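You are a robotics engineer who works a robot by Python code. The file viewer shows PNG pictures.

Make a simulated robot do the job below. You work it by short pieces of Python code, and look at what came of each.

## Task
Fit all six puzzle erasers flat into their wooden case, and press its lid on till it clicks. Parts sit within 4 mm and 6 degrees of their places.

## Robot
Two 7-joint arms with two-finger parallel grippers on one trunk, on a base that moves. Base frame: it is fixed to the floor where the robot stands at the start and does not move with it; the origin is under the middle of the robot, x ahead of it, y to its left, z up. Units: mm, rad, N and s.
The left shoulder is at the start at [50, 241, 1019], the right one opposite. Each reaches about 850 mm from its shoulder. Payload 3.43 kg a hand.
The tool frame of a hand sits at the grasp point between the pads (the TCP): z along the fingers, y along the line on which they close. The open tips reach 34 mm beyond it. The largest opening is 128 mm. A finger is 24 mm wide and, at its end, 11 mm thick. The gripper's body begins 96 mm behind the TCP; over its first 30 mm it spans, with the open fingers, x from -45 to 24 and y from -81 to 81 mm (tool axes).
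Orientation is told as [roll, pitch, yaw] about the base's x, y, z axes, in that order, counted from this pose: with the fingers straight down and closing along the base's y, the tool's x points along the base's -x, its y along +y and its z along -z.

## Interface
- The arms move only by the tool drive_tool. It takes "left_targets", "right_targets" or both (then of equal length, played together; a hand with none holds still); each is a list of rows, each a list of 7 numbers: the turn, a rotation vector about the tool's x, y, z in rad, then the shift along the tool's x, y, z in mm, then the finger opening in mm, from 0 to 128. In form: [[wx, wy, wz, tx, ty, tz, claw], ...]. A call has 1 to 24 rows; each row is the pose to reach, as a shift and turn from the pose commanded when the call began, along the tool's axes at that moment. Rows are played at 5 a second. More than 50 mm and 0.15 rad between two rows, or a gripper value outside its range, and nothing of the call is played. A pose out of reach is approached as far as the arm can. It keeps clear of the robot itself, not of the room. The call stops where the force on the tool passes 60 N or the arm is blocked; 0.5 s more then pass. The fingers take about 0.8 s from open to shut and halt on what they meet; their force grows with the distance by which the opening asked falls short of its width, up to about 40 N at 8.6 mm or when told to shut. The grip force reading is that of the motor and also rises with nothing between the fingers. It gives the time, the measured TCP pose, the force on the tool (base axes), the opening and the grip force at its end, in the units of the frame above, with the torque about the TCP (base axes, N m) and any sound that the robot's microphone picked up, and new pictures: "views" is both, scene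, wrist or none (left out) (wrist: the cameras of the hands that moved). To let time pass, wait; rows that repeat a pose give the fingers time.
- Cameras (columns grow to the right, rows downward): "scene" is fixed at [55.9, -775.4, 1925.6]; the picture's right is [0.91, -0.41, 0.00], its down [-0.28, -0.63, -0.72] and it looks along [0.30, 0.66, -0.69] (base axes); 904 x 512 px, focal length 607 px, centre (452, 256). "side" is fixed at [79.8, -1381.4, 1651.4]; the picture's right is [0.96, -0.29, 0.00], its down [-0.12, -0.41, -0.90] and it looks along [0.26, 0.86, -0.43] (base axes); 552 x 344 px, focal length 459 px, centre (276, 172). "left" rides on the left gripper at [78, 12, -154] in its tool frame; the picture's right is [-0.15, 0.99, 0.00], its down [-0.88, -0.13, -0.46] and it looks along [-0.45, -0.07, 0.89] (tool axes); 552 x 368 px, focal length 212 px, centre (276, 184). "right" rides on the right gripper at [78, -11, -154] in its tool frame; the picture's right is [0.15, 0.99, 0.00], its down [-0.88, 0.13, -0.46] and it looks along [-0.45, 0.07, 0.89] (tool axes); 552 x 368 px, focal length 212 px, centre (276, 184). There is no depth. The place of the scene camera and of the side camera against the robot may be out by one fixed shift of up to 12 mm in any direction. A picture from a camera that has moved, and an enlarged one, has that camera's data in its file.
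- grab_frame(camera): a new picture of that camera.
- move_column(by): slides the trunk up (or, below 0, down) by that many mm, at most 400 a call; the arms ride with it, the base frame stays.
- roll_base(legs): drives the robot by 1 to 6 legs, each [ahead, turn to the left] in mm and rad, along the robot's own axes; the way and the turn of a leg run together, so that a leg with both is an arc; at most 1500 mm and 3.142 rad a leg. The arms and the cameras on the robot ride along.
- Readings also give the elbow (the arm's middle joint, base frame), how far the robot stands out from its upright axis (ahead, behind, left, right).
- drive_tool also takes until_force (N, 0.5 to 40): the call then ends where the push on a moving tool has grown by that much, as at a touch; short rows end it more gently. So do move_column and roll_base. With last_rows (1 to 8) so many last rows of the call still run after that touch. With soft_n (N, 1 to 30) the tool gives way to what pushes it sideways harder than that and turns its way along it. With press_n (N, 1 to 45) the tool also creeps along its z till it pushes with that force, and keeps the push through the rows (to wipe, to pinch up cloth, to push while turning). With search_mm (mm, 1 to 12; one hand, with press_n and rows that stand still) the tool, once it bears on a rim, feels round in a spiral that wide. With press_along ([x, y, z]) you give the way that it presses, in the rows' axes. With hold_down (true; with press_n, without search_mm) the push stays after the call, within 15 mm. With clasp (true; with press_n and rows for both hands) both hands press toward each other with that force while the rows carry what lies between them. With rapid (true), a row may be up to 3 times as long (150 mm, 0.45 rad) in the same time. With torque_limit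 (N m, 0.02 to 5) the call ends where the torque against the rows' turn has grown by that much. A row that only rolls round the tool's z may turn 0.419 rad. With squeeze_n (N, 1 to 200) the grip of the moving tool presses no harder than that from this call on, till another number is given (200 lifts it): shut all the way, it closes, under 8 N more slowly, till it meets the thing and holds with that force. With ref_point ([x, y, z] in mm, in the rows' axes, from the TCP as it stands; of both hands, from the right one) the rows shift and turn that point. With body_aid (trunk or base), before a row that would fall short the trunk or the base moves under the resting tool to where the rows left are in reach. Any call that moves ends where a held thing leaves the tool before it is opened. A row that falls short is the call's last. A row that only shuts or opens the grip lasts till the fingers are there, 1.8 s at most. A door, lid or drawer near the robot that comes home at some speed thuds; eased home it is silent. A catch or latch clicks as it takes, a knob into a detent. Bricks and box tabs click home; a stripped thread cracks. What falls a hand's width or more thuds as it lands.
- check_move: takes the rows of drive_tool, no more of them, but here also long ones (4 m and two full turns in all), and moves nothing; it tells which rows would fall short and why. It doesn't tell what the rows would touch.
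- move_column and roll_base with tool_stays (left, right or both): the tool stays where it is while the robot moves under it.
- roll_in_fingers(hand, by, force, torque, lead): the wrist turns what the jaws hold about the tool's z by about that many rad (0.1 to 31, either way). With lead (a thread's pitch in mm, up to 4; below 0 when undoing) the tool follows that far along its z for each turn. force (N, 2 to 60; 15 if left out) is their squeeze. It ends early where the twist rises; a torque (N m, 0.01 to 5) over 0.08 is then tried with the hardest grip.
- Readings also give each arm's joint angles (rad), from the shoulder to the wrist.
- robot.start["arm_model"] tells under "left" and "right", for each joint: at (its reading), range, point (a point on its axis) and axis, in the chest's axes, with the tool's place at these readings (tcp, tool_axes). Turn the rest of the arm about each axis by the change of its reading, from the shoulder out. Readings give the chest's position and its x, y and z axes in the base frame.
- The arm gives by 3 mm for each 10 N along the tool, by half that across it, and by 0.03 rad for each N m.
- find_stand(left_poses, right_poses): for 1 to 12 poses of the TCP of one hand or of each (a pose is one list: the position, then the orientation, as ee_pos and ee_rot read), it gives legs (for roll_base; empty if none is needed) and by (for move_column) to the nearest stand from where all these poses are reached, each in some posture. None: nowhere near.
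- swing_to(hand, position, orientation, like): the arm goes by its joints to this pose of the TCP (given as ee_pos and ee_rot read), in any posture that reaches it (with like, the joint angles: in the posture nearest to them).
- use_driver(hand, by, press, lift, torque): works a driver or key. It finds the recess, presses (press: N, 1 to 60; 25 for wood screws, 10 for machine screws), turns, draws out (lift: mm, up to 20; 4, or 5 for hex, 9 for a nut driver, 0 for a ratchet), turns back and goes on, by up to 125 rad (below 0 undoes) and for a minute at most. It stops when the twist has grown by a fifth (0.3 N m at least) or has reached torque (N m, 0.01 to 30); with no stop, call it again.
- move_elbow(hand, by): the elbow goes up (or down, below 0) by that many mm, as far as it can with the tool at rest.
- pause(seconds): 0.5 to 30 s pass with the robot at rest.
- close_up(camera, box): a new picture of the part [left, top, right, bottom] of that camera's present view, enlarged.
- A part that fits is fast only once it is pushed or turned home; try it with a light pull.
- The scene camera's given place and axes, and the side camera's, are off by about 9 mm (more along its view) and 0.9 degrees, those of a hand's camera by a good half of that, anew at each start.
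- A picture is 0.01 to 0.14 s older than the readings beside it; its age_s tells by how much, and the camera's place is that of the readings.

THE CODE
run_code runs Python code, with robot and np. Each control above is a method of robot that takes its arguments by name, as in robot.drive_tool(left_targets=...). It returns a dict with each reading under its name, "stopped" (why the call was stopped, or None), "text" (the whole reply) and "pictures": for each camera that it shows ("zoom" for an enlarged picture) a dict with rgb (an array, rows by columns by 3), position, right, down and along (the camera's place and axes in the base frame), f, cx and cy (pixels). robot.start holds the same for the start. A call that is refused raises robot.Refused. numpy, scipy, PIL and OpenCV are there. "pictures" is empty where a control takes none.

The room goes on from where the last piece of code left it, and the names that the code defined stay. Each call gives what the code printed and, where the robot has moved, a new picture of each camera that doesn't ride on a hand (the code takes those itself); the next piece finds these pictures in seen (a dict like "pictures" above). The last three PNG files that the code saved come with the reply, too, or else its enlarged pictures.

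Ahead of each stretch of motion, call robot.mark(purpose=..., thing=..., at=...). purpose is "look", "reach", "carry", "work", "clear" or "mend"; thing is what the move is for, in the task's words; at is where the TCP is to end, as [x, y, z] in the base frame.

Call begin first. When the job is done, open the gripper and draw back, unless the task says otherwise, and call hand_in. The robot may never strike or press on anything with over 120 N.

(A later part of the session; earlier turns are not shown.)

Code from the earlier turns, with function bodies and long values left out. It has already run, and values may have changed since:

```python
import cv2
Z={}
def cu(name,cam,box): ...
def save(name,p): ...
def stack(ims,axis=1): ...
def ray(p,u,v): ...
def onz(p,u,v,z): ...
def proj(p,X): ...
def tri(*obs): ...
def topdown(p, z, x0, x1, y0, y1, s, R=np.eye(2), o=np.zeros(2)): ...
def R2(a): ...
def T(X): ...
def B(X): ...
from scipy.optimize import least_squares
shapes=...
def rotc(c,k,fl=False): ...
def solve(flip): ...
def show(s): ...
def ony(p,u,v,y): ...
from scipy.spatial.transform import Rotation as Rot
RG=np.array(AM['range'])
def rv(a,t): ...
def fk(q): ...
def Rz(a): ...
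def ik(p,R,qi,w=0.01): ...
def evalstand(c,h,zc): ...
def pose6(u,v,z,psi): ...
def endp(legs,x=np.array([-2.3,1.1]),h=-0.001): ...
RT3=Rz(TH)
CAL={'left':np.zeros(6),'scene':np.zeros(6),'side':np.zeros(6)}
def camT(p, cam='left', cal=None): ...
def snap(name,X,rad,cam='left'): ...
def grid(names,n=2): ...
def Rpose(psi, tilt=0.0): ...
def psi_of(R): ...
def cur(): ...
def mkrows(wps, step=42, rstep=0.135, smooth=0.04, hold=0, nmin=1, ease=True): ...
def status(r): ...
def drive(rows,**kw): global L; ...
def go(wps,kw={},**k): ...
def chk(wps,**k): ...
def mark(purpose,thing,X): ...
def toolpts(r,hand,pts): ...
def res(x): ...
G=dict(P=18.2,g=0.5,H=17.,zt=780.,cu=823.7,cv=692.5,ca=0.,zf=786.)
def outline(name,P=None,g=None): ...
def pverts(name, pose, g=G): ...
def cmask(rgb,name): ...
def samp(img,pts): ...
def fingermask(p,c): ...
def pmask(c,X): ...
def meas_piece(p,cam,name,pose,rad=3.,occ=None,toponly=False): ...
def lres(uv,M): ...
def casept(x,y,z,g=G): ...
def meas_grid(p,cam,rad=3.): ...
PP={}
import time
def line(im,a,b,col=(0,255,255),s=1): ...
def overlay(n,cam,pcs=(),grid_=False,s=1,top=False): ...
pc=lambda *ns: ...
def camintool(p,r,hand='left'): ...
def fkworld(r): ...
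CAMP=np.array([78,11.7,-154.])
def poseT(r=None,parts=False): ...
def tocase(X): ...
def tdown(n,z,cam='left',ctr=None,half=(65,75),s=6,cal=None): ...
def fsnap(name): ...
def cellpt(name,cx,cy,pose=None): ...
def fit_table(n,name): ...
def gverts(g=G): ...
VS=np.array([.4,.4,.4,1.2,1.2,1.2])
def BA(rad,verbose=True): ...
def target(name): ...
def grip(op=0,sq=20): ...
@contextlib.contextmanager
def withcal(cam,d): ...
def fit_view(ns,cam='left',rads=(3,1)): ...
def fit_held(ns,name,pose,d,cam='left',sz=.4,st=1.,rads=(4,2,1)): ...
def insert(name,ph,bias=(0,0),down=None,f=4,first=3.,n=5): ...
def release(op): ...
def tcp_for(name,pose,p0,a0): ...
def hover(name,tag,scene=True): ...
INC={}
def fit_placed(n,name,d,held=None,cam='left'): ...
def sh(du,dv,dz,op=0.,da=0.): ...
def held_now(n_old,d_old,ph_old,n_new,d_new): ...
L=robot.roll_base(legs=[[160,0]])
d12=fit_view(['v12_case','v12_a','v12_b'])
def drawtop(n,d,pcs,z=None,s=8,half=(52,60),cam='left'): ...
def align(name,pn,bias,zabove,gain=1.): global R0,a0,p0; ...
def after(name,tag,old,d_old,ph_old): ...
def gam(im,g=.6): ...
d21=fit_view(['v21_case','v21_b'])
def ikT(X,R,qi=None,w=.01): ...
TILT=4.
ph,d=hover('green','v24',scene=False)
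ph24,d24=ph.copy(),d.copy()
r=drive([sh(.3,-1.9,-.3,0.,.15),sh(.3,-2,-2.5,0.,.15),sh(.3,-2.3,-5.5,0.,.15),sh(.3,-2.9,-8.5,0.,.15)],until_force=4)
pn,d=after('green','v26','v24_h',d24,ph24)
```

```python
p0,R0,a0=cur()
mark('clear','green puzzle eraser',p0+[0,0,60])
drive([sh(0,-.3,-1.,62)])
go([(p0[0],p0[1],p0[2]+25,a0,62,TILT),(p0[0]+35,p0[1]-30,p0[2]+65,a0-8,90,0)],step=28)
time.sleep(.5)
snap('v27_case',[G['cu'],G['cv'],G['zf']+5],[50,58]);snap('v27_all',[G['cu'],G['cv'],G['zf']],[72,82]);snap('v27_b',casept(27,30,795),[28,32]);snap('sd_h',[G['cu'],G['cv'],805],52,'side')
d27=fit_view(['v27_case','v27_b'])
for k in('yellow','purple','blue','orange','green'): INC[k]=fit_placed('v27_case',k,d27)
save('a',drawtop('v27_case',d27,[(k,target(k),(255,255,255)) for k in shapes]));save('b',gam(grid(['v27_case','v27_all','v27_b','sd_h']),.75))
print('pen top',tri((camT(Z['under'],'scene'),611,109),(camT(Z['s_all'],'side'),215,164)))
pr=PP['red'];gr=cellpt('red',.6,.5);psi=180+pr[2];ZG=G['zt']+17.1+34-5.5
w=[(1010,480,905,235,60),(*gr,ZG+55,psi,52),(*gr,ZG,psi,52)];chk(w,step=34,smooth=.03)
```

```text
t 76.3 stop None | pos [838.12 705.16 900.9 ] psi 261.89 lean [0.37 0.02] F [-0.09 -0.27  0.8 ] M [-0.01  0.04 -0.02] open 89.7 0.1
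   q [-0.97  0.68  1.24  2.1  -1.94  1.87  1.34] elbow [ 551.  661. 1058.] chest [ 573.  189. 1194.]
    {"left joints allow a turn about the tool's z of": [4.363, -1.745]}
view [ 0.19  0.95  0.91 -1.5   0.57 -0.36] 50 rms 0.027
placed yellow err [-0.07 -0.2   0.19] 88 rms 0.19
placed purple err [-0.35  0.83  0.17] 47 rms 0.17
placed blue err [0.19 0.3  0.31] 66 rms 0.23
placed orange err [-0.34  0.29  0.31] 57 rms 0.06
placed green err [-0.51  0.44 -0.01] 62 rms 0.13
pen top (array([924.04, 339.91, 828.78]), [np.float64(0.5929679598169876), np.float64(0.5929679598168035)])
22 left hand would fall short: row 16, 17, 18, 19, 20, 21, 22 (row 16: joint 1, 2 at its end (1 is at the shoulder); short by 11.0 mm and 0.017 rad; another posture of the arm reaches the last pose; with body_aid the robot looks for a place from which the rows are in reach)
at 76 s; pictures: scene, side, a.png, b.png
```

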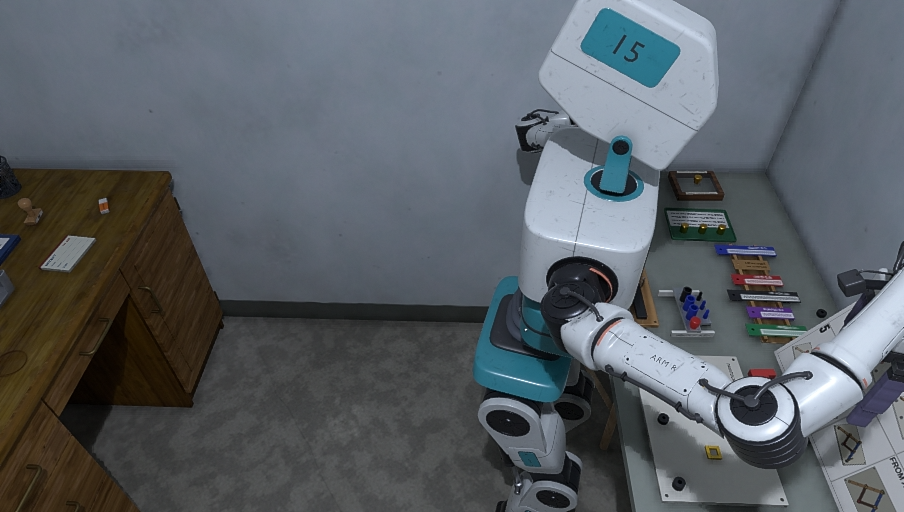

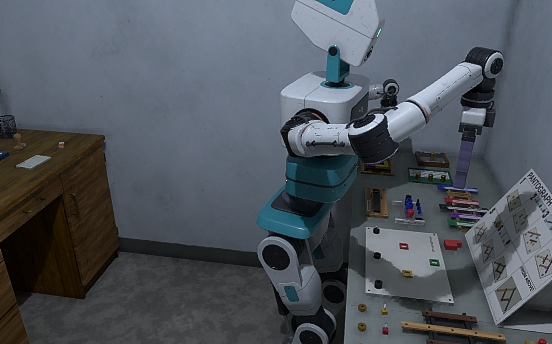

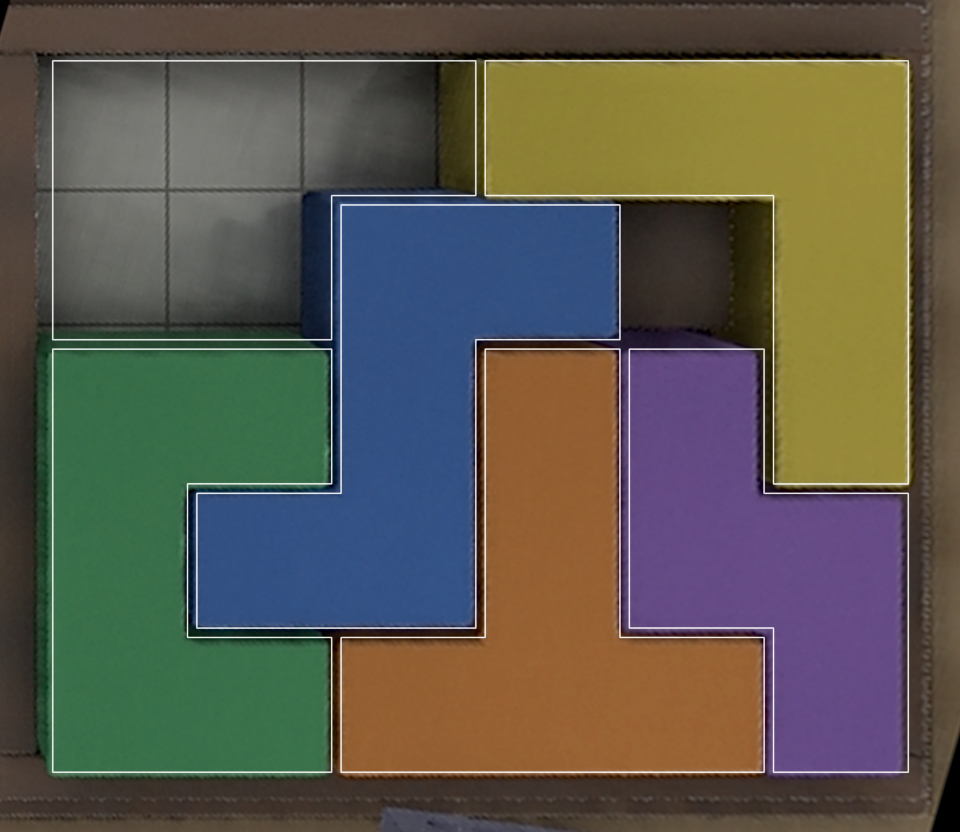

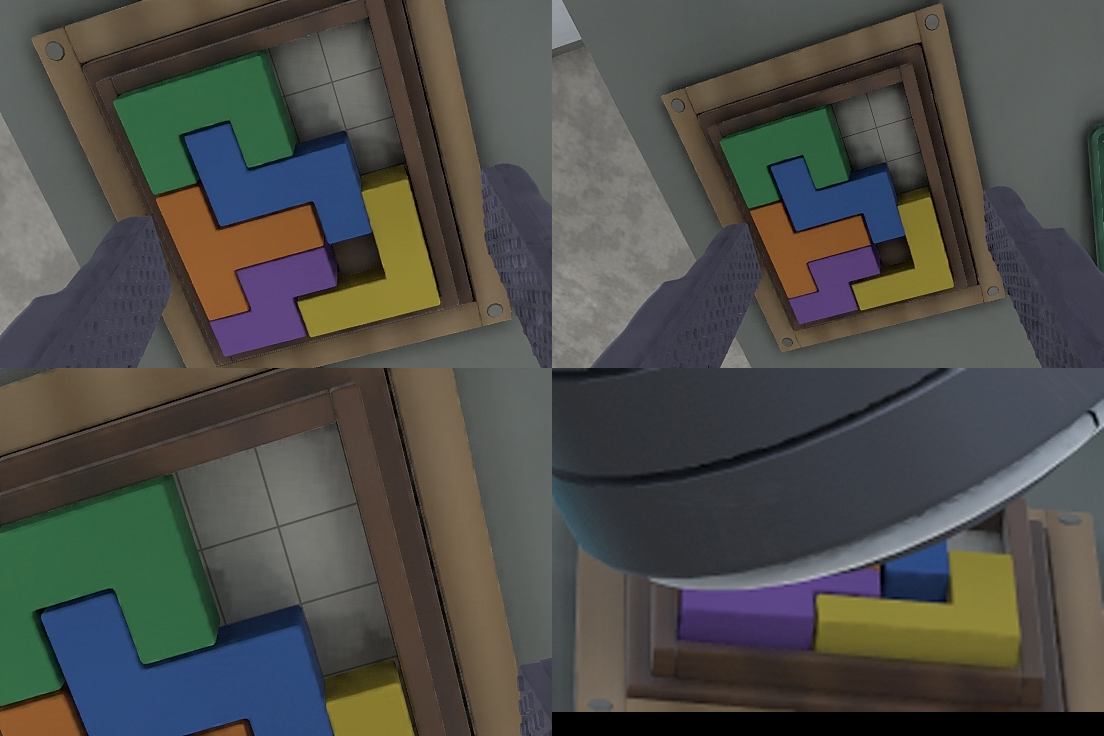

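```python
for via in [[(1010,480,880,235,60)],[(1100,480,885,235,60)],[(1150,500,890,235,60)],[(950,450,885,225,60)],[],[(980,480,885,200,60)],[(1000,480,960,235,60)]]:
    for st in(34,):
        print(via,end=' ');chk(via+[(*gr,ZG+55,psi,52),(*gr,ZG,psi,52)],step=38,smooth=.03)
```

```text
[(1010, 480, 880, 235, 60)] 20 left hand would fall short: row 15, 16, 17, 18, 19, 20 (row 15: joint 1, 2 at its end (1 is at the shoulder); short by 35.0 mm and 0.087 rad; another posture of the arm reaches the last pose; with body_aid the robot looks for a place from which the rows are in reach)
[(1100, 480, 885, 235, 60)] 22 left hand would fall short: row 16, 17, 18, 19, 20, 21, 22 (row 16: joint 1, 2 at its end (1 is at the shoulder); short by 13.0 mm and 0.035 rad; another posture of the arm reaches the last pose; with body_aid the robot looks for a place from which the rows are in reach)
[(1150, 500, 890, 235, 60)] 23 left hand would fall short: row 17, 18, 19, 20, 21, 22, 23 (row 17: joint 1, 2 at its end (1 is at the shoulder); short by 20.0 mm and 0.035 rad; another posture of the arm reaches the last pose; with body_aid the robot looks for a place from which the rows are in reach)
[(950, 450, 885, 225, 60)] 19 left hand would fall short: row 14, 15, 16, 17, 18, 19 (row 14: joint 1, 2 at its end (1 is at the shoulder); short by 29.0 mm and 0.052 rad; another posture of the arm reaches the last pose; with body_aid the robot looks for a place from which the rows are in reach)
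[] 19 left hand would fall short: row 14, 15, 16, 17, 18, 19 (row 14: joint 1, 2 at its end (1 is at the shoulder); short by 29.0 mm and 0.07 rad; another posture of the arm reaches the last pose; with body_aid the robot looks for a place from which the rows are in reach)
[(980, 480, 885, 200, 60)] 21 left hand would fall short: row 16, 17, 18, 19, 20, 21 (row 16: joint 1, 2 at its end (1 is at the shoulder); short by 34.0 mm and 0.035 rad; another posture of the arm reaches the last pose; with body_aid the robot looks for a place from which the rows are in reach)
[(1000, 480, 960, 235, 60)] 20 left hand would fall short: row 15, 16, 17, 18, 19, 20 (row 15: joint 1, 2 at its end (1 is at the shoulder); short by 18.0 mm and 0.035 rad; another posture of the arm reaches the last pose; with body_aid the robot looks for a place from which the rows are in reach)
at 76 s; pictures: scene, side
```

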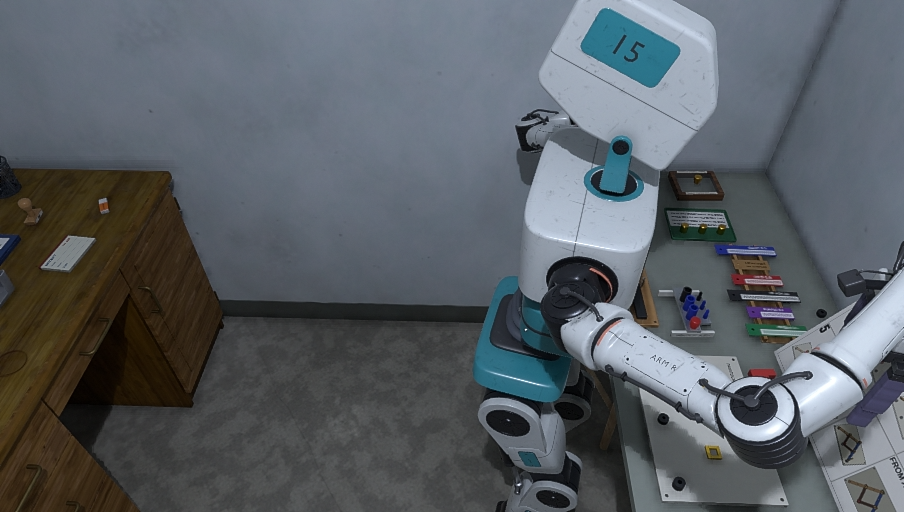

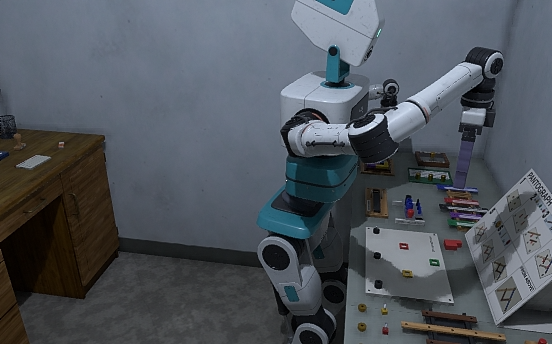

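```python
C=RT3.T@np.array(L['chest axes']).T;o=T(L['chest position']);qc=np.array(L['left_joint angles'])
def ik_j1(X,R,j1,qi):
    p=C.T@(np.array(X)-o);Rr=C.T@R
    def f(q):
        P,RR,pts=fk(q);return np.r_[P-p,300*Rot.from_matrix(RR@Rr.T).as_rotvec(),30*(q[0]-j1)]
    s_=least_squares(f,qi,bounds=(RG[:,0],RG[:,1]));return s_.x,np.linalg.norm(s_.fun[:6])
for X,ps in[([gr[0]-10,gr[1]+20,905],psi),([1020,300,905],205)]:
  for j1 in(.6,.9,1.2,1.5):
    qg,e=ik_j1(X,Rpose(ps),j1,np.array([j1,.3,-1,1.5,-2,1.7,1.3]));print(X,j1,qg,round(e,1))
    for t_ in(.2,.4,.6,.8,1):
        P,RR,pts=fk(qc+t_*(qg-qc));P=C@P+o;RR=C@RR
        print('    tip',(P+34*RR[:,2]).round(),'lean',np.degrees(np.arccos(-RR[2,2])).round(),'cam',(P+RR@CAMP).round(),'elbow',(C@pts[3]+o).round())
```

```text
[np.float64(1031.0490653333552), np.float64(138.0584068744044), 905] 0.6 [ 0.94  0.23 -0.91  1.64 -2.22  2.01  1.34] 1.6
    tip [879. 581. 783.] lean 17.0 cam [919. 705. 940.] elbow [603. 621. 978.]
    tip [934. 428. 757.] lean 29.0 cam [1008.  569.  885.] elbow [683. 570. 927.]
    tip [976. 286. 781.] lean 31.0 cam [1085.  405.  906.] elbow [778. 512. 917.]
    tip [999. 186. 825.] lean 21.0 cam [1118.  249.  978.] elbow [870. 454. 951.]
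    tip [1031.  138.  870.] lean 0.0 cam [1109.  131. 1058.] elbow [ 940.  401. 1023.]
[np.float64(1031.0490653333552), np.float64(138.0584068744044), 905] 0.9 [ 0.95  0.23 -0.92  1.63 -2.22  2.01  1.35] 0.2
    tip [879. 580. 783.] lean 17.0 cam [920. 704. 940.] elbow [604. 621. 978.]
    tip [935. 427. 758.] lean 29.0 cam [1008.  568.  885.] elbow [684. 570. 927.]
    tip [976. 285. 782.] lean 31.0 cam [1085.  404.  907.] elbow [780. 512. 917.]
    tip [999. 185. 826.] lean 21.0 cam [1118.  248.  979.] elbow [871. 453. 952.]
    tip [1031.  138.  871.] lean 0.0 cam [1109.  130. 1059.] elbow [ 942.  401. 1025.]
[np.float64(1031.0490653333552), np.float64(138.0584068744044), 905] 1.2 [ 1.2   0.35 -1.26  1.63 -1.91  1.76  1.49] 0.0
    tip [905. 547. 789.] lean 21.0 cam [942. 681. 938.] elbow [619. 623. 975.]
    tip [966. 370. 786.] lean 34.0 cam [1040.  520.  902.] elbow [715. 574. 931.]
    tip [989. 223. 825.] lean 36.0 cam [1102.  346.  942.] elbow [821. 520. 938.]
    tip [992. 142. 855.] lean 23.0 cam [1113.  206. 1007.] elbow [913. 469. 996.]
code65:12: RuntimeWarning: invalid value encountered in arccos
  print('    tip',(P+34*RR[:,2]).round(),'lean',np.degrees(np.arccos(-RR[2,2])).round(),'cam',(P+RR@CAMP).round(),'elbow',(C@pts[3]+o).round())
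    tip [1031.  138.  871.] lean nan cam [1110.  130. 1059.] elbow [ 974.  429. 1091.]
[np.float64(1031.0490653333552), np.float64(138.0584068744044), 905] 1.5 [ 1.5   0.39 -1.64  1.63 -1.64  1.47  1.55] 0.0
    tip [929. 508. 794.] lean 26.0 cam [964. 653. 933.] elbow [633. 620. 969.]
    tip [987. 298. 820.] lean 42.0 cam [1065.  458.  919.] elbow [746. 567. 933.]
    tip [979. 146. 872.] lean 42.0 cam [1102.  271.  977.] elbow [862. 511. 962.]
    tip [965.  91. 880.] lean 26.0 cam [1091.  152. 1028.] elbow [ 950.  464. 1048.]
    tip [1031.  138.  871.] lean nan cam [1110.  130. 1059.] elbow [ 990.  434. 1171.]
[1020, 300, 905] 0.6 [ 0.74  0.69 -0.72  2.01 -2.06  2.01  1.62] 0.9
    tip [892. 592. 816.] lean 12.0 cam [931. 701. 984.] elbow [611. 643. 999.]
    tip [942. 480. 806.] lean 19.0 cam [1003.  599.  960.] elbow [684. 620. 964.]
    tip [976. 387. 821.] lean 19.0 cam [1057.  491.  977.] elbow [762. 595. 957.]
    tip [998. 325. 846.] lean 12.0 cam [1087.  395. 1016.] elbow [837. 570. 977.]
    tip [1020.  300.  870.] lean 0.0 cam [1095.  323. 1058.] elbow [ 900.  549. 1022.]
[1020, 300, 905] 0.9 [ 0.9   0.8  -0.93  2.01 -1.94  1.86  1.69] 0.0
    tip [908. 576. 818.] lean 14.0 cam [944. 689. 984.] elbow [621. 645. 998.]
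    tip [961. 452. 816.] lean 21.0 cam [1020.  574.  968.] elbow [702. 624. 968.]
    tip [989. 357. 836.] lean 20.0 cam [1070.  463.  991.] elbow [785. 602. 972.]
    tip [1003.  305.  856.] lean 13.0 cam [1090.  374. 1027.] elbow [ 858.  582. 1005.]
    tip [1020.  300.  871.] lean nan cam [1096.  322. 1059.] elbow [ 913.  569. 1061.]
[1020, 300, 905] 1.2 [ 1.2   0.9  -1.3   2.01 -1.79  1.65  1.76] 0.0
    tip [929. 547. 820.] lean 17.0 cam [964. 667. 981.] elbow [636. 645. 994.]
    tip [984. 401. 832.] lean 25.0 cam [1045.  530.  978.] elbow [732. 623. 973.]
    tip [999. 304. 858.] lean 23.0 cam [1082.  411. 1010.] elbow [822. 603. 994.]
    tip [1002.  270.  869.] lean 14.0 cam [1091.  338. 1040.] elbow [ 890.  589. 1049.]
    tip [1020.  300.  871.] lean nan cam [1096.  322. 1059.] elbow [ 928.  586. 1123.]
[1020, 300, 905] 1.5 [ 1.5   0.91 -1.66  2.01 -1.67  1.46  1.79] 0.0
    tip [946. 517. 821.] lean 20.0 cam [980. 644. 977.] elbow [648. 641. 988.]
    tip [997. 349. 848.] lean 29.0 cam [1061.  484.  986.] elbow [758. 616. 973.]
    tip [996. 250. 876.] lean 27.0 cam [1086.  358. 1024.] elbow [ 854.  594. 1012.]
    tip [994. 237. 877.] lean 15.0 cam [1085.  302. 1047.] elbow [ 916.  583. 1087.]
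    tip [1020.  300.  871.] lean nan cam [1096.  322. 1059.] elbow [ 937.  586. 1177.]
at 76 s; pictures: none, as the robot has not moved
```

```python
mark('reach','red puzzle eraser',(*gr,ZG))
go([(985,575,885,240,70)],step=36)
w=[(1030,400,890,215,60),(*gr,ZG+55,psi,52),(*gr,ZG,psi,52)];chk(w,step=36,smooth=.03)
```

```text
t 78.1 stop None | pos [982.13 575.19 883.77] psi 240.03 lean [0.05 0.16] F [ 0.13  0.4  -0.3 ] M [-0.01  0.03 -0.02] open 71.7 0.1
   q [-0.66  1.24  0.6   2.05 -1.84  1.62  1.58] elbow [ 713.  711. 1110.] chest [ 573.  189. 1194.]
    {"left joints allow a turn about the tool's z of": [4.538, -1.571]}
16 left hand would fall short: row 10, 11, 12, 13, 14, 15, 16 (row 10: joint 1, 2 at its end (1 is at the shoulder); short by 8.0 mm and 0.017 rad; another posture of the arm reaches the last pose; with body_aid the robot looks for a place from which the rows are in reach)
at 78 s; pictures: scene, side
```

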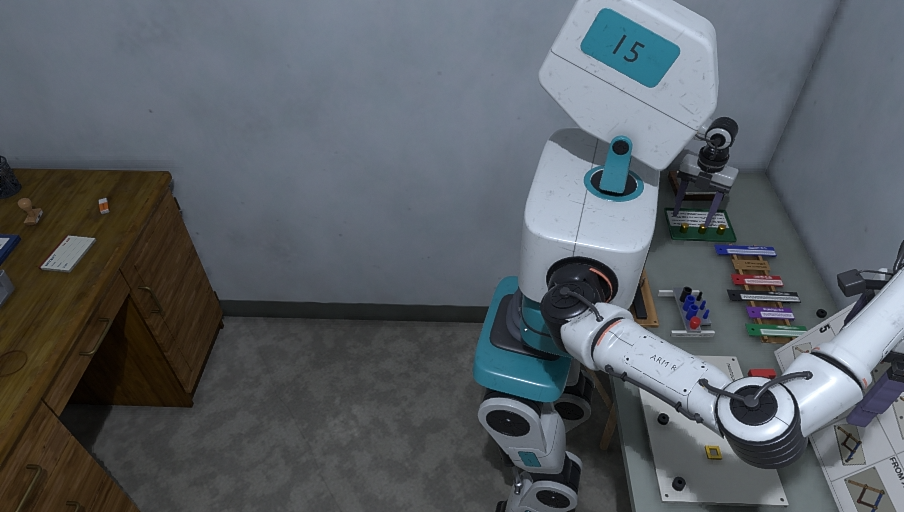

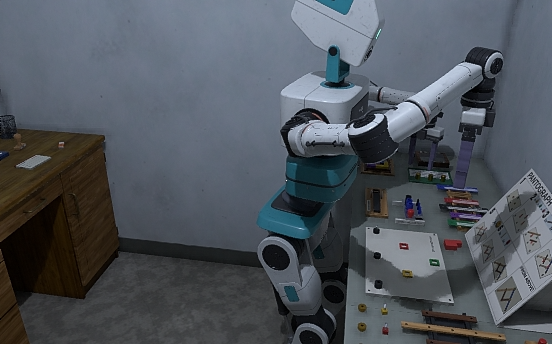

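```python
L=robot.move_elbow(hand='left',by=-110);status(L)
chk(w,step=36,smooth=.03)
w2=[(1120,450,890,215,60),(*gr,ZG+55,psi,52),(*gr,ZG,psi,52)];chk(w2,step=36,smooth=.03)
```

```text
t 79.3 stop None | pos [982.7  575.41 884.45] psi 239.92 lean [-0.22 -0.04] F [-0.31 -0.27  0.4 ] M [-0.   -0.01 -0.01] open 71.7 0.0
   q [-0.23  0.89  0.48  2.05 -2.12  2.    1.41] elbow [ 714.  658. 1007.] chest [ 573.  189. 1194.]
16 every row is in reach
18 every row is in reach
at 79 s; pictures: scene, side
```

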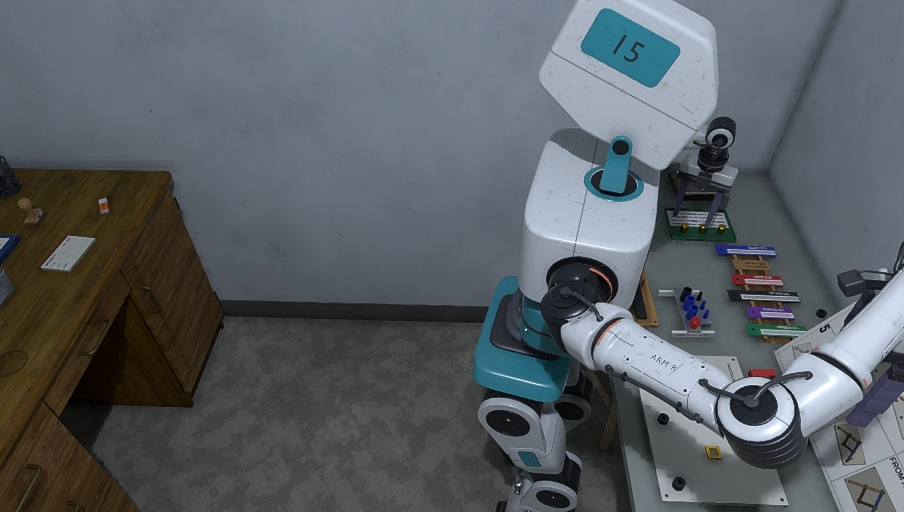

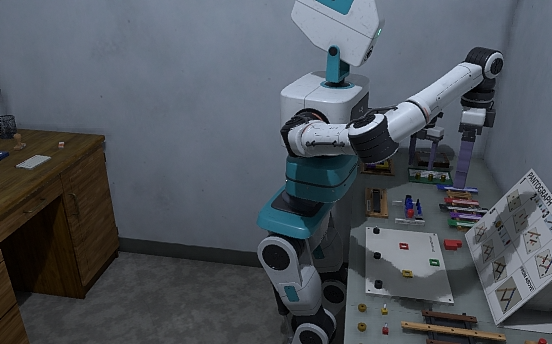

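```python
w=[(1060,420,890,215,60),(*gr,ZG+55,psi,56),(*gr,ZG+25,psi,56)]
ck=robot.check_move(left_targets=mkrows(w,step=36,smooth=.03))['text'];print(ck)
if 'every row' in ck:
    go(w,step=36,smooth=.03);time.sleep(.3)
    snap('v28_r',[*pr[:2],790],40);pq=fit_table('v28_r','red')
    save('a',grid(['v28_r','v28_r_full']))
```

```text
every row is in reach
t 82.9 stop None | pos [1042.97  118.92  849.37] psi 182.55 lean [ 0.36 -0.07] F [-0.94  0.54 -0.6 ] M [-0.02  0.    0.  ] open 56.5 0.2
   q [ 1.11  0.27 -1.27  1.47 -2.03  1.68  1.41] elbow [ 963.  405. 1062.] chest [ 573.  191. 1191.]
    {"left joints allow a turn about the tool's z of": [4.363, -1.92]}
red [1044.89  121.12    2.59] 132 rms 0.14
at 83 s; pictures: scene, side, a.png
```

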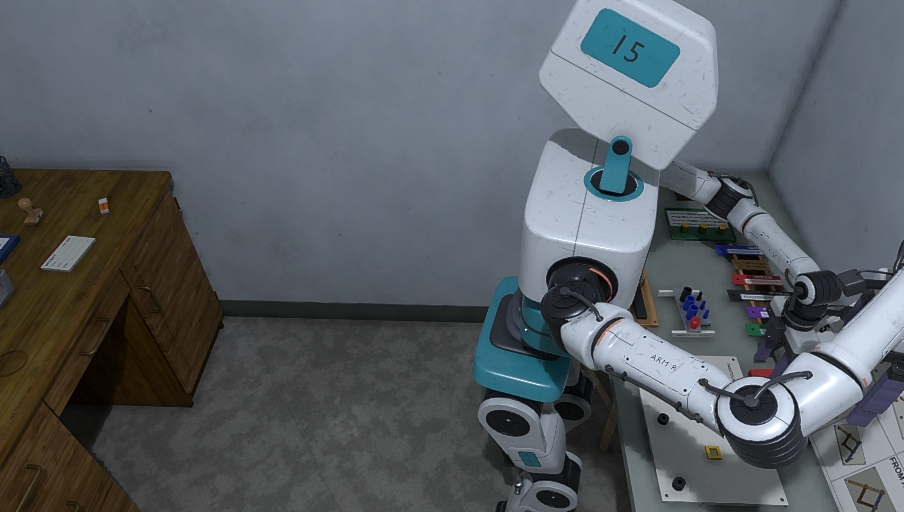

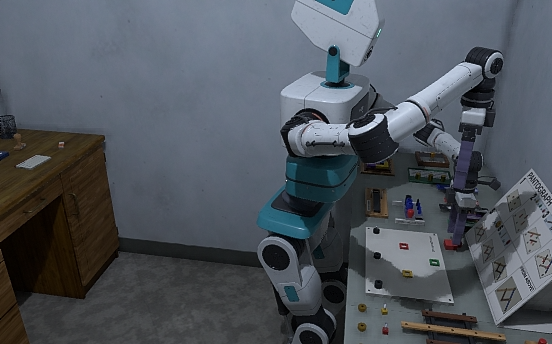

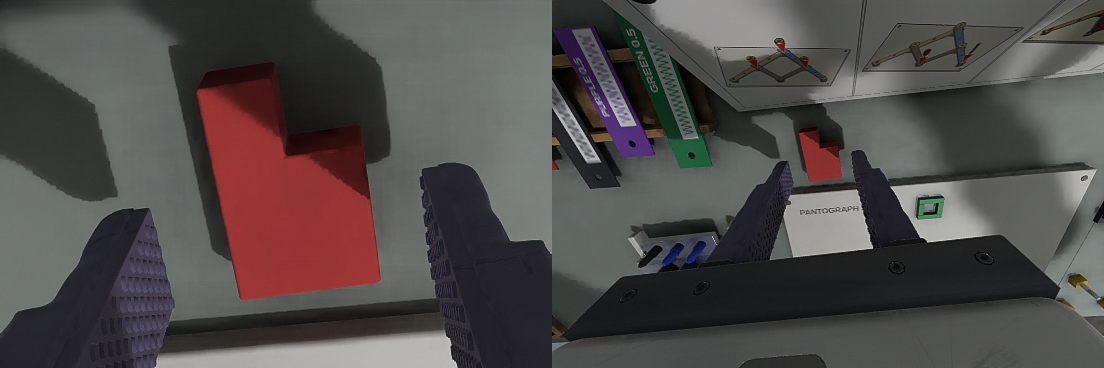

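```python
gr=cellpt('red',.6,.5,(pq+pr)/2)
go([(*gr,ZG,psi,48)],step=16);z1=poseT()[0][2]
r=drive([[0,0,0,0,0,0,0]],squeeze_n=20);status(r)
zg=(poseT()[0][2]+z1)/2;p0,R0,a0=cur();print('depth',G['zt']+17.1+34-zg)
snap('v29_r',[*pr[:2],790],38);pq=fit_table('v29_r','red')
tg,at=tcp_for('red',pq,p0,a0);dz=G['zf']-G['zt'];tg=tg+[1,1];print(tg,at)
w=[(p0[0],p0[1],zg+60,a0,0),(1030,400,zg+78,140,0),(*tg,zg+72,at,0),(*tg,zg+dz+25,at,0)]
rows=mkrows(w,step=36,smooth=.025);ck=robot.check_move(left_targets=rows)['text'];print(len(rows),ck)
if 32<L['left_opening']<36.5 and L['left_grasp_force']>8 and 'every row' in ck:
    mark('carry','red puzzle eraser',(*tg,zg+dz+6))
    go(w,step=36,smooth=.025)
```

```text
t 83.8 stop None | pos [1041.06  117.49  828.35] psi 182.51 lean [-0.15 -0.01] F [0.22 0.67 1.3 ] M [-0.01  0.   -0.01] open 48.3 0.0
   q [ 1.08  0.27 -1.29  1.46 -2.06  1.64  1.4 ] elbow [ 957.  406. 1051.] chest [ 573.  191. 1191.]
    {"left joints allow a turn about the tool's z of": [4.363, -1.92]}
t 85.2 stop None | pos [1041.02  117.47  828.42] psi 182.50 lean [-0.13 -0.  ] F [0.09 0.04 0.1 ] M [-0.01 -0.02  0.01] open 34.8 19.6
   q [ 1.08  0.27 -1.29  1.46 -2.06  1.64  1.4 ] elbow [ 957.  406. 1051.] chest [ 573.  191. 1191.]
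    {'left_mean force': [-0.1, 0.04, -0.14], 'right_mean force': [-0.05, 0.11, -0.17], "left joints allow a turn about the tool's z of": [4.363, -1.92]}
depth 3.965147840996451
red [1044.42  119.13    2.49] 70 rms 0.21
[848.61 728.94] 89.91828969727212
22 every row is in reach
t 90.1 stop None | pos [847.57 729.45 865.35] psi 90.00 lean [-0.11 -0.33] F [-0.72  0.31  0.6 ] M [ 0.   -0.01 -0.04] open 34.7 19.7
   q [ 0.96  2.2  -1.66  1.98 -1.45  0.9  -1.6 ] elbow [ 614.  697. 1288.] chest [ 573.  191. 1191.]
    {"left joints allow a turn about the tool's z of": [1.396, -6.283]}
at 90 s; pictures: scene, side, 437_zoom.png
```

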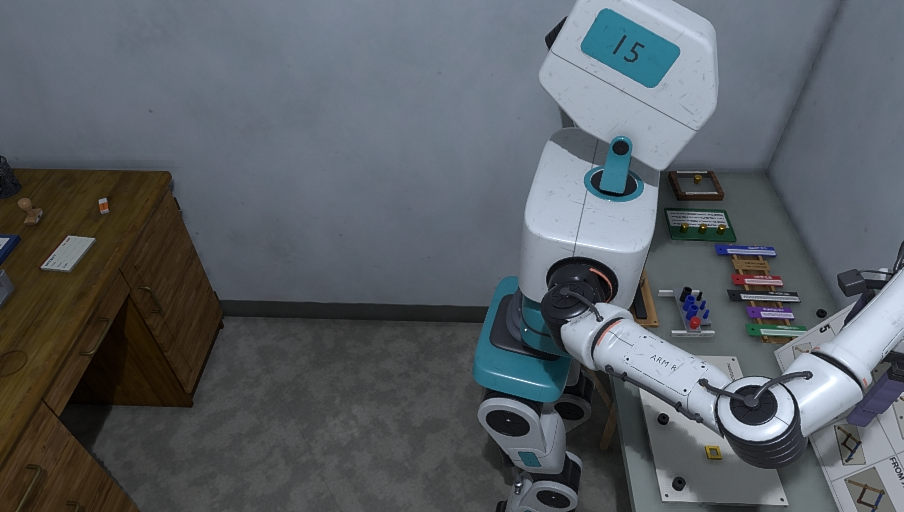

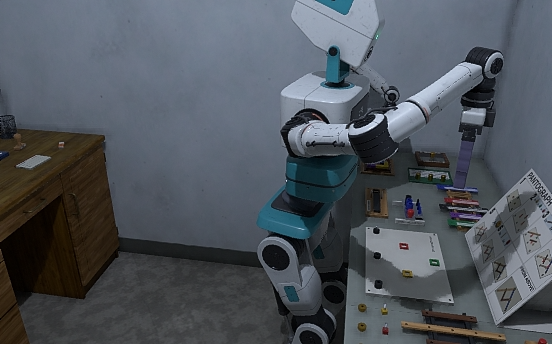

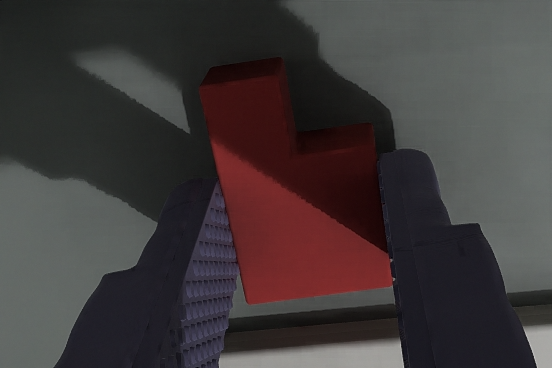

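```python
SCR=np.array([casept(a*65,b*74,789.5) for a in(-1,1) for b in(-1,1)])
def meas_screw(p,X,cam='left'):
    c=camT(p,cam);q=proj(c,X)[0];sc=c['f']/((X-c['position'])@c['along']);Hh,W=p['rgb'].shape[:2]
    if not(5*sc<q[0]<W-5*sc and 5*sc<q[1]<Hh-5*sc): return None
    s_=10;im=topdown(c,X[2],-7,7,-7,7,s_,np.eye(2),X[:2]).astype(np.float32);im=cv2.GaussianBlur(im,(0,0),1)
    t=im[...,0]-im[...,2];hi=np.percentile(t,70);lo=np.percentile(t,8)
    m=((t<(hi+lo)/2)).astype(np.uint8);n,lab,st,ce=cv2.connectedComponentsWithStats(m)
    for k in range(1,n):
        x,y,w_,h_,a=st[k]
        if 52<w_<76 and 52<h_<76 and abs(w_-h_)<7 and a>.7*w_*h_:
            return proj(c,X+[7-ce[k][1]/s_,7-ce[k][0]/s_,0])[0],sc
vs=[('v12_all',d12),('v21_all',d21),('v27_all',d27),('v9_all',fit_view(['v9_h','v9_case'])),('v10_all',fit_view(['v10_h','v10_case'])),('v5_case',fit_view(['v5_h','v5_case'])),('v3_b',fit_view(['v3_b'])),('v1_case',fit_view(['v1_case'])),('v27_case',d27),('v12_case',d12),('v0_case',fit_view(['v0_case']))]
dsc=fit_view(['case'],'scene')
for it in range(2):
  for i in range(4):
    ob=[]
    for n,dd,cam in [(n,dd,'left') for n,dd in vs]+[('case',dsc,'scene')]:
        with withcal(cam,dd):
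            m=meas_screw(Z[n],SCR[i],cam)
            if m: ob.append((camT(Z[n],cam),*m[0]))
    X,e=tri(*ob);SCR[i]=X
    if it: print(tocase(X),np.array(e))
def fit_view2(tag,held=None):
    ns=[]
    for i in range(4):
        snap(tag+'_s%d'%i,SCR[i],14);m=meas_screw(Z[tag+'_s%d'%i],SCR[i])
        if m: ns.append((tag+'_s%d'%i,i,m))
    f=lambda x:np.concatenate([(proj(camT(Z[n],'left',CAL['left']+x),SCR[i])[0]-m[0])/m[1]/.08 for n,i,m in ns]+[x/VS])
    s_=least_squares(f,np.zeros(6));print('screws',[i for n,i,m in ns],s_.x,s_.fun[:-6]*.08);return s_.x
zb=G['zt']+poseT()[0][2]-zg
snap('v30_h',[*target('red')[:2],zb+10],36);snap('v30_case',[G['cu'],G['cv'],G['zf']+5],[50,58]);snap('v30_all',[G['cu'],G['cv'],G['zf']],[72,82])
d=fit_view2('v30');ph=fit_held(['v30_h','v30_case'],'red',[*target('red'),zb],d,st=2)
for k in INC: print(fit_placed('v30_case',k,d,('red',ph))-INC[k])
with withcal('left',d): save('a',gam(stack([overlay('v30_h','left',[('red',ph)]+[(k,[*INC[k],G['zf']]) for k in INC],False,2,top=True),grid(['v30_all','v30_case'])],0),.75))
```

```text
view [-0.04 -0.31 -0.57  0.82  0.21 -1.62] 125 rms 0.019
view [-0.43 -0.38 -0.87  1.18 -0.26 -2.26] 98 rms 0.023
view [ 0.27 -0.12 -0.1  -0.85  2.46  0.3 ] 206 rms 0.025
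view [-0.46 -0.5  -0.14  1.72  0.54 -1.56] 127 rms 0.072
view [ 0.55  0.06 -0.16  1.81 -0.57  0.91] 215 rms 0.040
view [ 0.31 -0.54  0.13 -1.27 -0.08  0.75] 173 rms 0.040
view [-1.81 -2.67 -0.74 -1.36  0.83  0.7 ] 209 rms 0.069
[-64.44 -74.09  -2.93] [0.37 0.1  0.27 0.15 0.53]
[-64.69  73.71  -2.96] [0.17 0.02 0.17 0.02 0.07 0.08 0.14 0.24]
[ 65.56 -73.81  -3.04] [0.3  0.12 0.23 0.25 0.28 0.44]
[65.17 74.1  -3.18] [0.25 0.07 0.15 0.04 0.01 0.1  0.16 0.07]
screws [0, 1, 2] [-0.19  0.24  0.1   0.03  2.93 -6.67] [ 0.01 -0.06  0.07 -0.09 -0.08  0.16]
red [849.23 726.38 -89.28 818.47  -0.6    1.91] 120 rms 0.16 err [0.11 1.9  0.81] above floor 25.5
placed yellow err [-0.17  0.06 -0.08] 108 rms 0.23
[-0.1   0.26 -0.27]
placed purple err [-0.48  1.24  0.18] 102 rms 0.41
[-0.14  0.41  0.01]
placed blue err [0.24 0.95 0.41] 80 rms 0.34
[0.05 0.65 0.1 ]
placed orange err [-0.41  0.78  0.38] 91 rms 0.27
[-0.08  0.5   0.07]
placed green err [-0.56  1.01 -0.13] 45 rms 0.18
[-0.05  0.57 -0.12]
at 90 s; pictures: a.png
```

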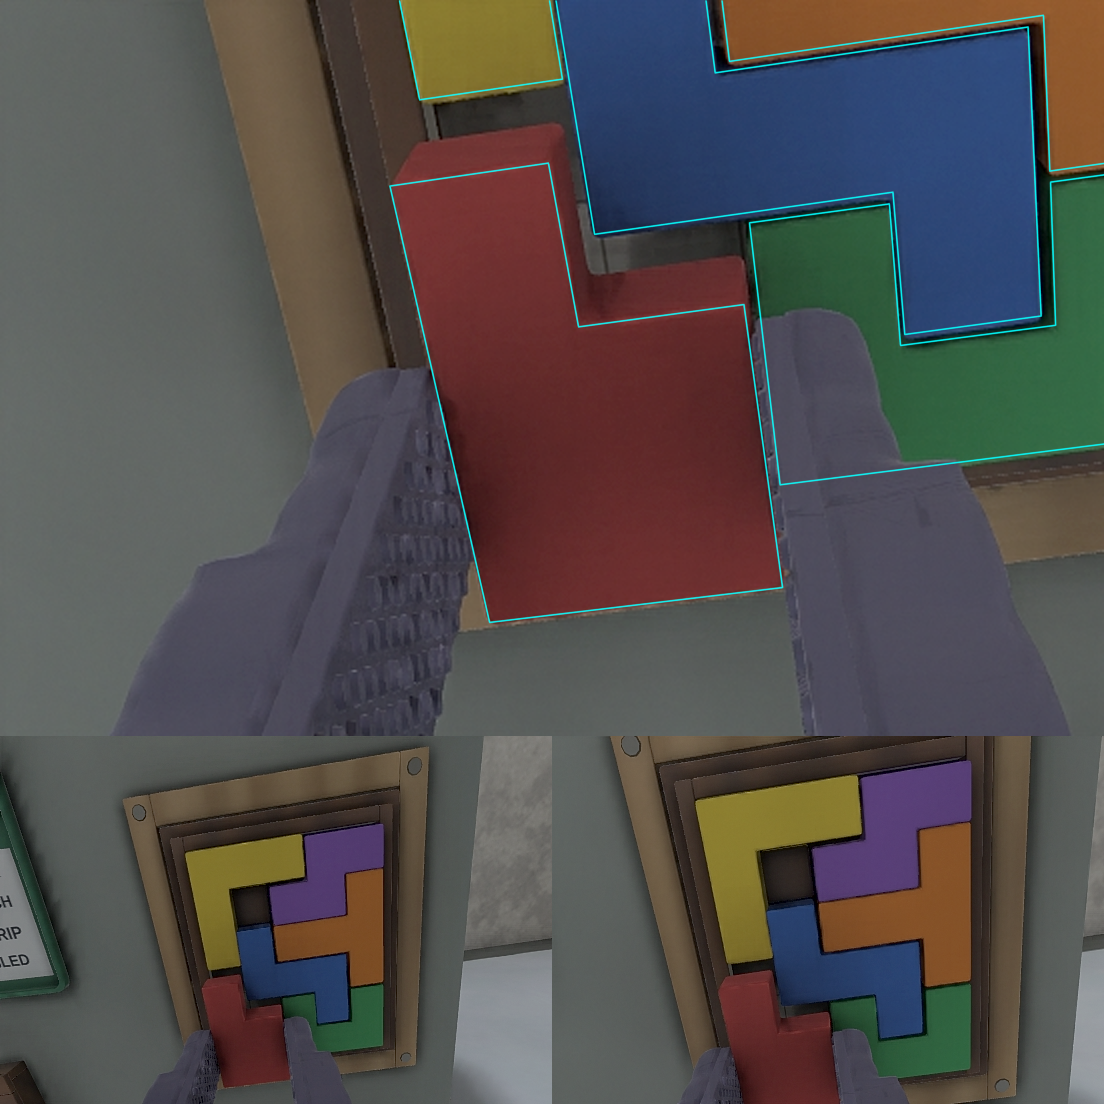

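```python
ph=fit_held(['v30_h','v30_case'],'red',[*target('red'),zb],d,st=.25)
ph30,d30=ph.copy(),d.copy();e=ph[:3]-target('red')
p0,R0,a0=cur();da=-float(np.clip(e[2],-.5,.5))*.7
r=drive([sh(.8-e[0],1.4-e[1],-3.5,0.,da),sh(.8-e[0],1.4-e[1],-7,0.,da),sh(.8-e[0],1.4-e[1],-10.5,0.,da),sh(.3-e[0],.6-e[1],-14,0.,da)],until_force=4);status(r)
```

```text
red [849.   726.24 -89.48 818.57  -0.03   0.14] 120 rms 0.27 err [-0.13  1.77  0.62] above floor 25.6
t 91.2 stop None | pos [847.87 727.51 852.32] psi 90.05 lean [-0.14 -0.3 ] F [0.04 0.13 0.4 ] M [-0.01 -0.    0.04] open 34.7 19.7
   q [ 0.95  2.17 -1.69  1.97 -1.47  0.86 -1.58] elbow [ 618.  699. 1284.] chest [ 573.  191. 1191.]
    {"left joints allow a turn about the tool's z of": [1.396, -6.283]}
at 91 s; pictures: scene, side
```

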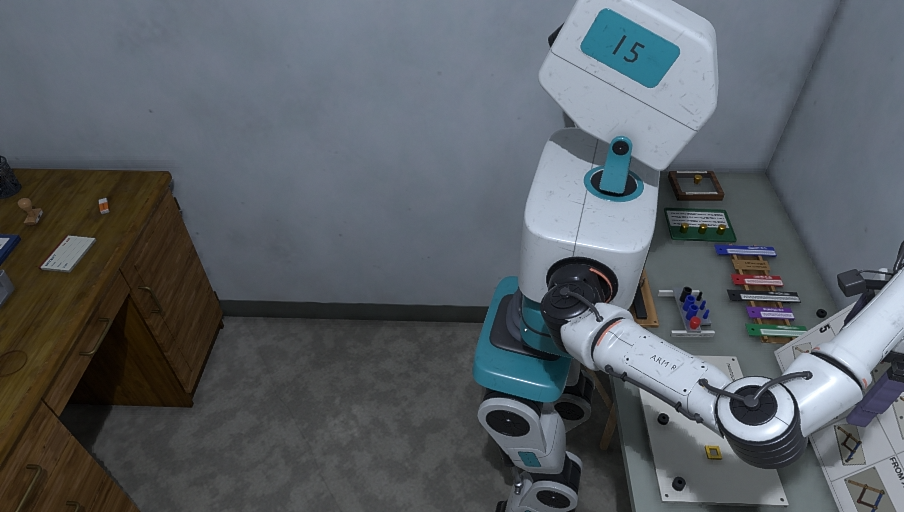

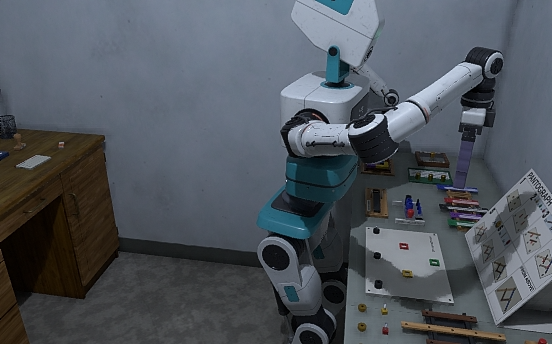

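```python
def after2(tag):
    snap(tag+'_h',[*target('red')[:2],810],36);snap(tag+'_case',[G['cu'],G['cv'],G['zf']+5],[50,58])
    d=fit_view2(tag);pn=held_now('v30_h',d30,ph30,tag+'_h',d);print('now err',pn[:3]-target('red'),'above floor',pn[3]-G['zf'])
    for k in INC: fit_placed(tag+'_case',k,d,('red',pn))
    snap('sd_h',[G['cu'],G['cv'],805],52,'side');save('a',gam(grid([tag+'_h',tag+'_case','sd_h']),.75));return pn,d
pn,d=after2('v31')
```

```text
screws [0, 1, 2] [ 0.24  0.3   0.75  0.17  0.22 -0.73] [ 0.08  0.02 -0.03 -0.08 -0.04  0.07]
now err [ 0.47 -0.07  0.2 ] above floor 11.814424939863216
placed yellow err [-0.1  -0.01 -0.12] 101 rms 0.20
placed purple err [-0.37  1.2   0.32] 103 rms 0.39
placed blue err [0.25 0.68 0.39] 61 rms 0.37
placed orange err [-0.42  0.74  0.37] 90 rms 0.24
placed green err [-0.66  1.02 -0.1 ] 43 rms 0.14
at 91 s; pictures: a.png
```

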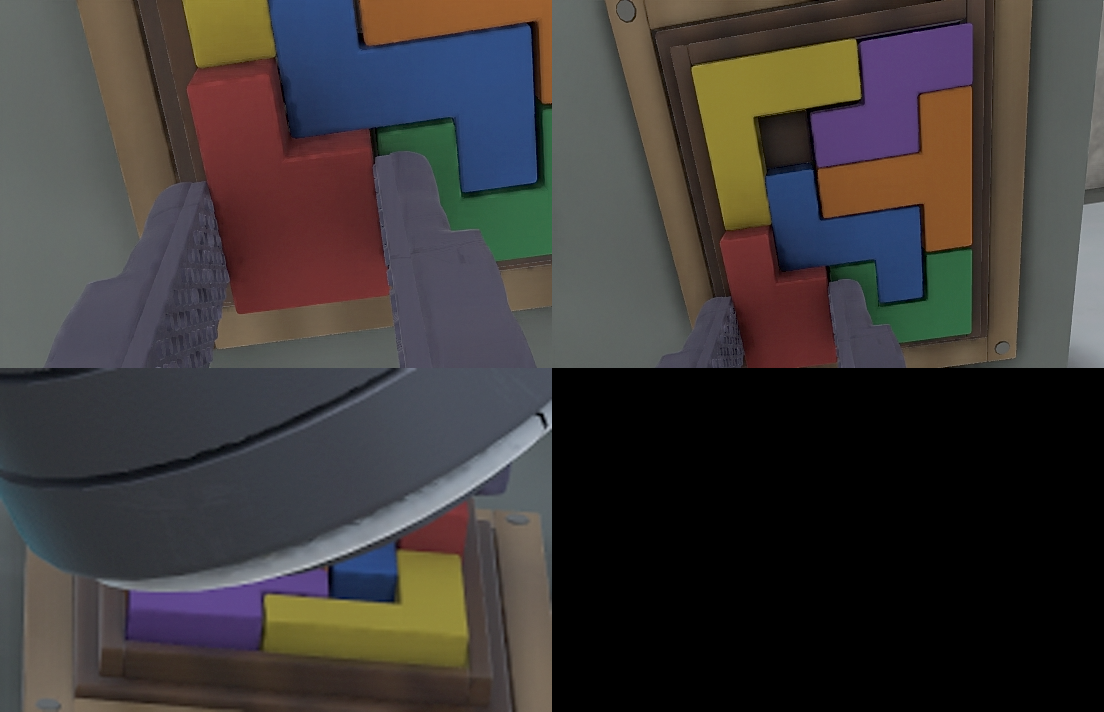

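```python
p0,R0,a0=cur()
r=drive([sh(-.65,0,-1.5),sh(-.65,0,-4),sh(-.65,0,-7)],until_force=4);status(r)
time.sleep(.4);pn,d=after2('v32')
```

```text
t 92.2 stop None | pos [847.35 726.93 844.29] psi 90.02 lean [-0.12 -0.18] F [ 0.09  0.94 -1.7 ] M [-0.01  0.04 -0.01] open 34.7 20.0
   q [ 0.95  2.15 -1.71  1.96 -1.48  0.84 -1.58] elbow [ 624.  699. 1279.] chest [ 573.  191. 1191.]
    {"left joints allow a turn about the tool's z of": [1.396, -6.283]}
screws [0, 1, 2] [ 0.3   0.4   0.5  -0.25  0.85 -1.22] [ 0.05  0.01 -0.   -0.06 -0.03  0.06]
now err [ 0.02 -0.33  0.22] above floor 4.253902293411443
placed yellow err [-0.15  0.02 -0.2 ] 96 rms 0.20
placed purple err [-0.41  1.25  0.32] 96 rms 0.39
placed blue err [0.2  0.49 0.08] 50 rms 0.60
placed orange err [-0.37  0.75  0.38] 90 rms 0.26
placed green err [-0.6   0.97 -0.35] 42 rms 0.16
at 92 s; pictures: scene, side, a.png
```

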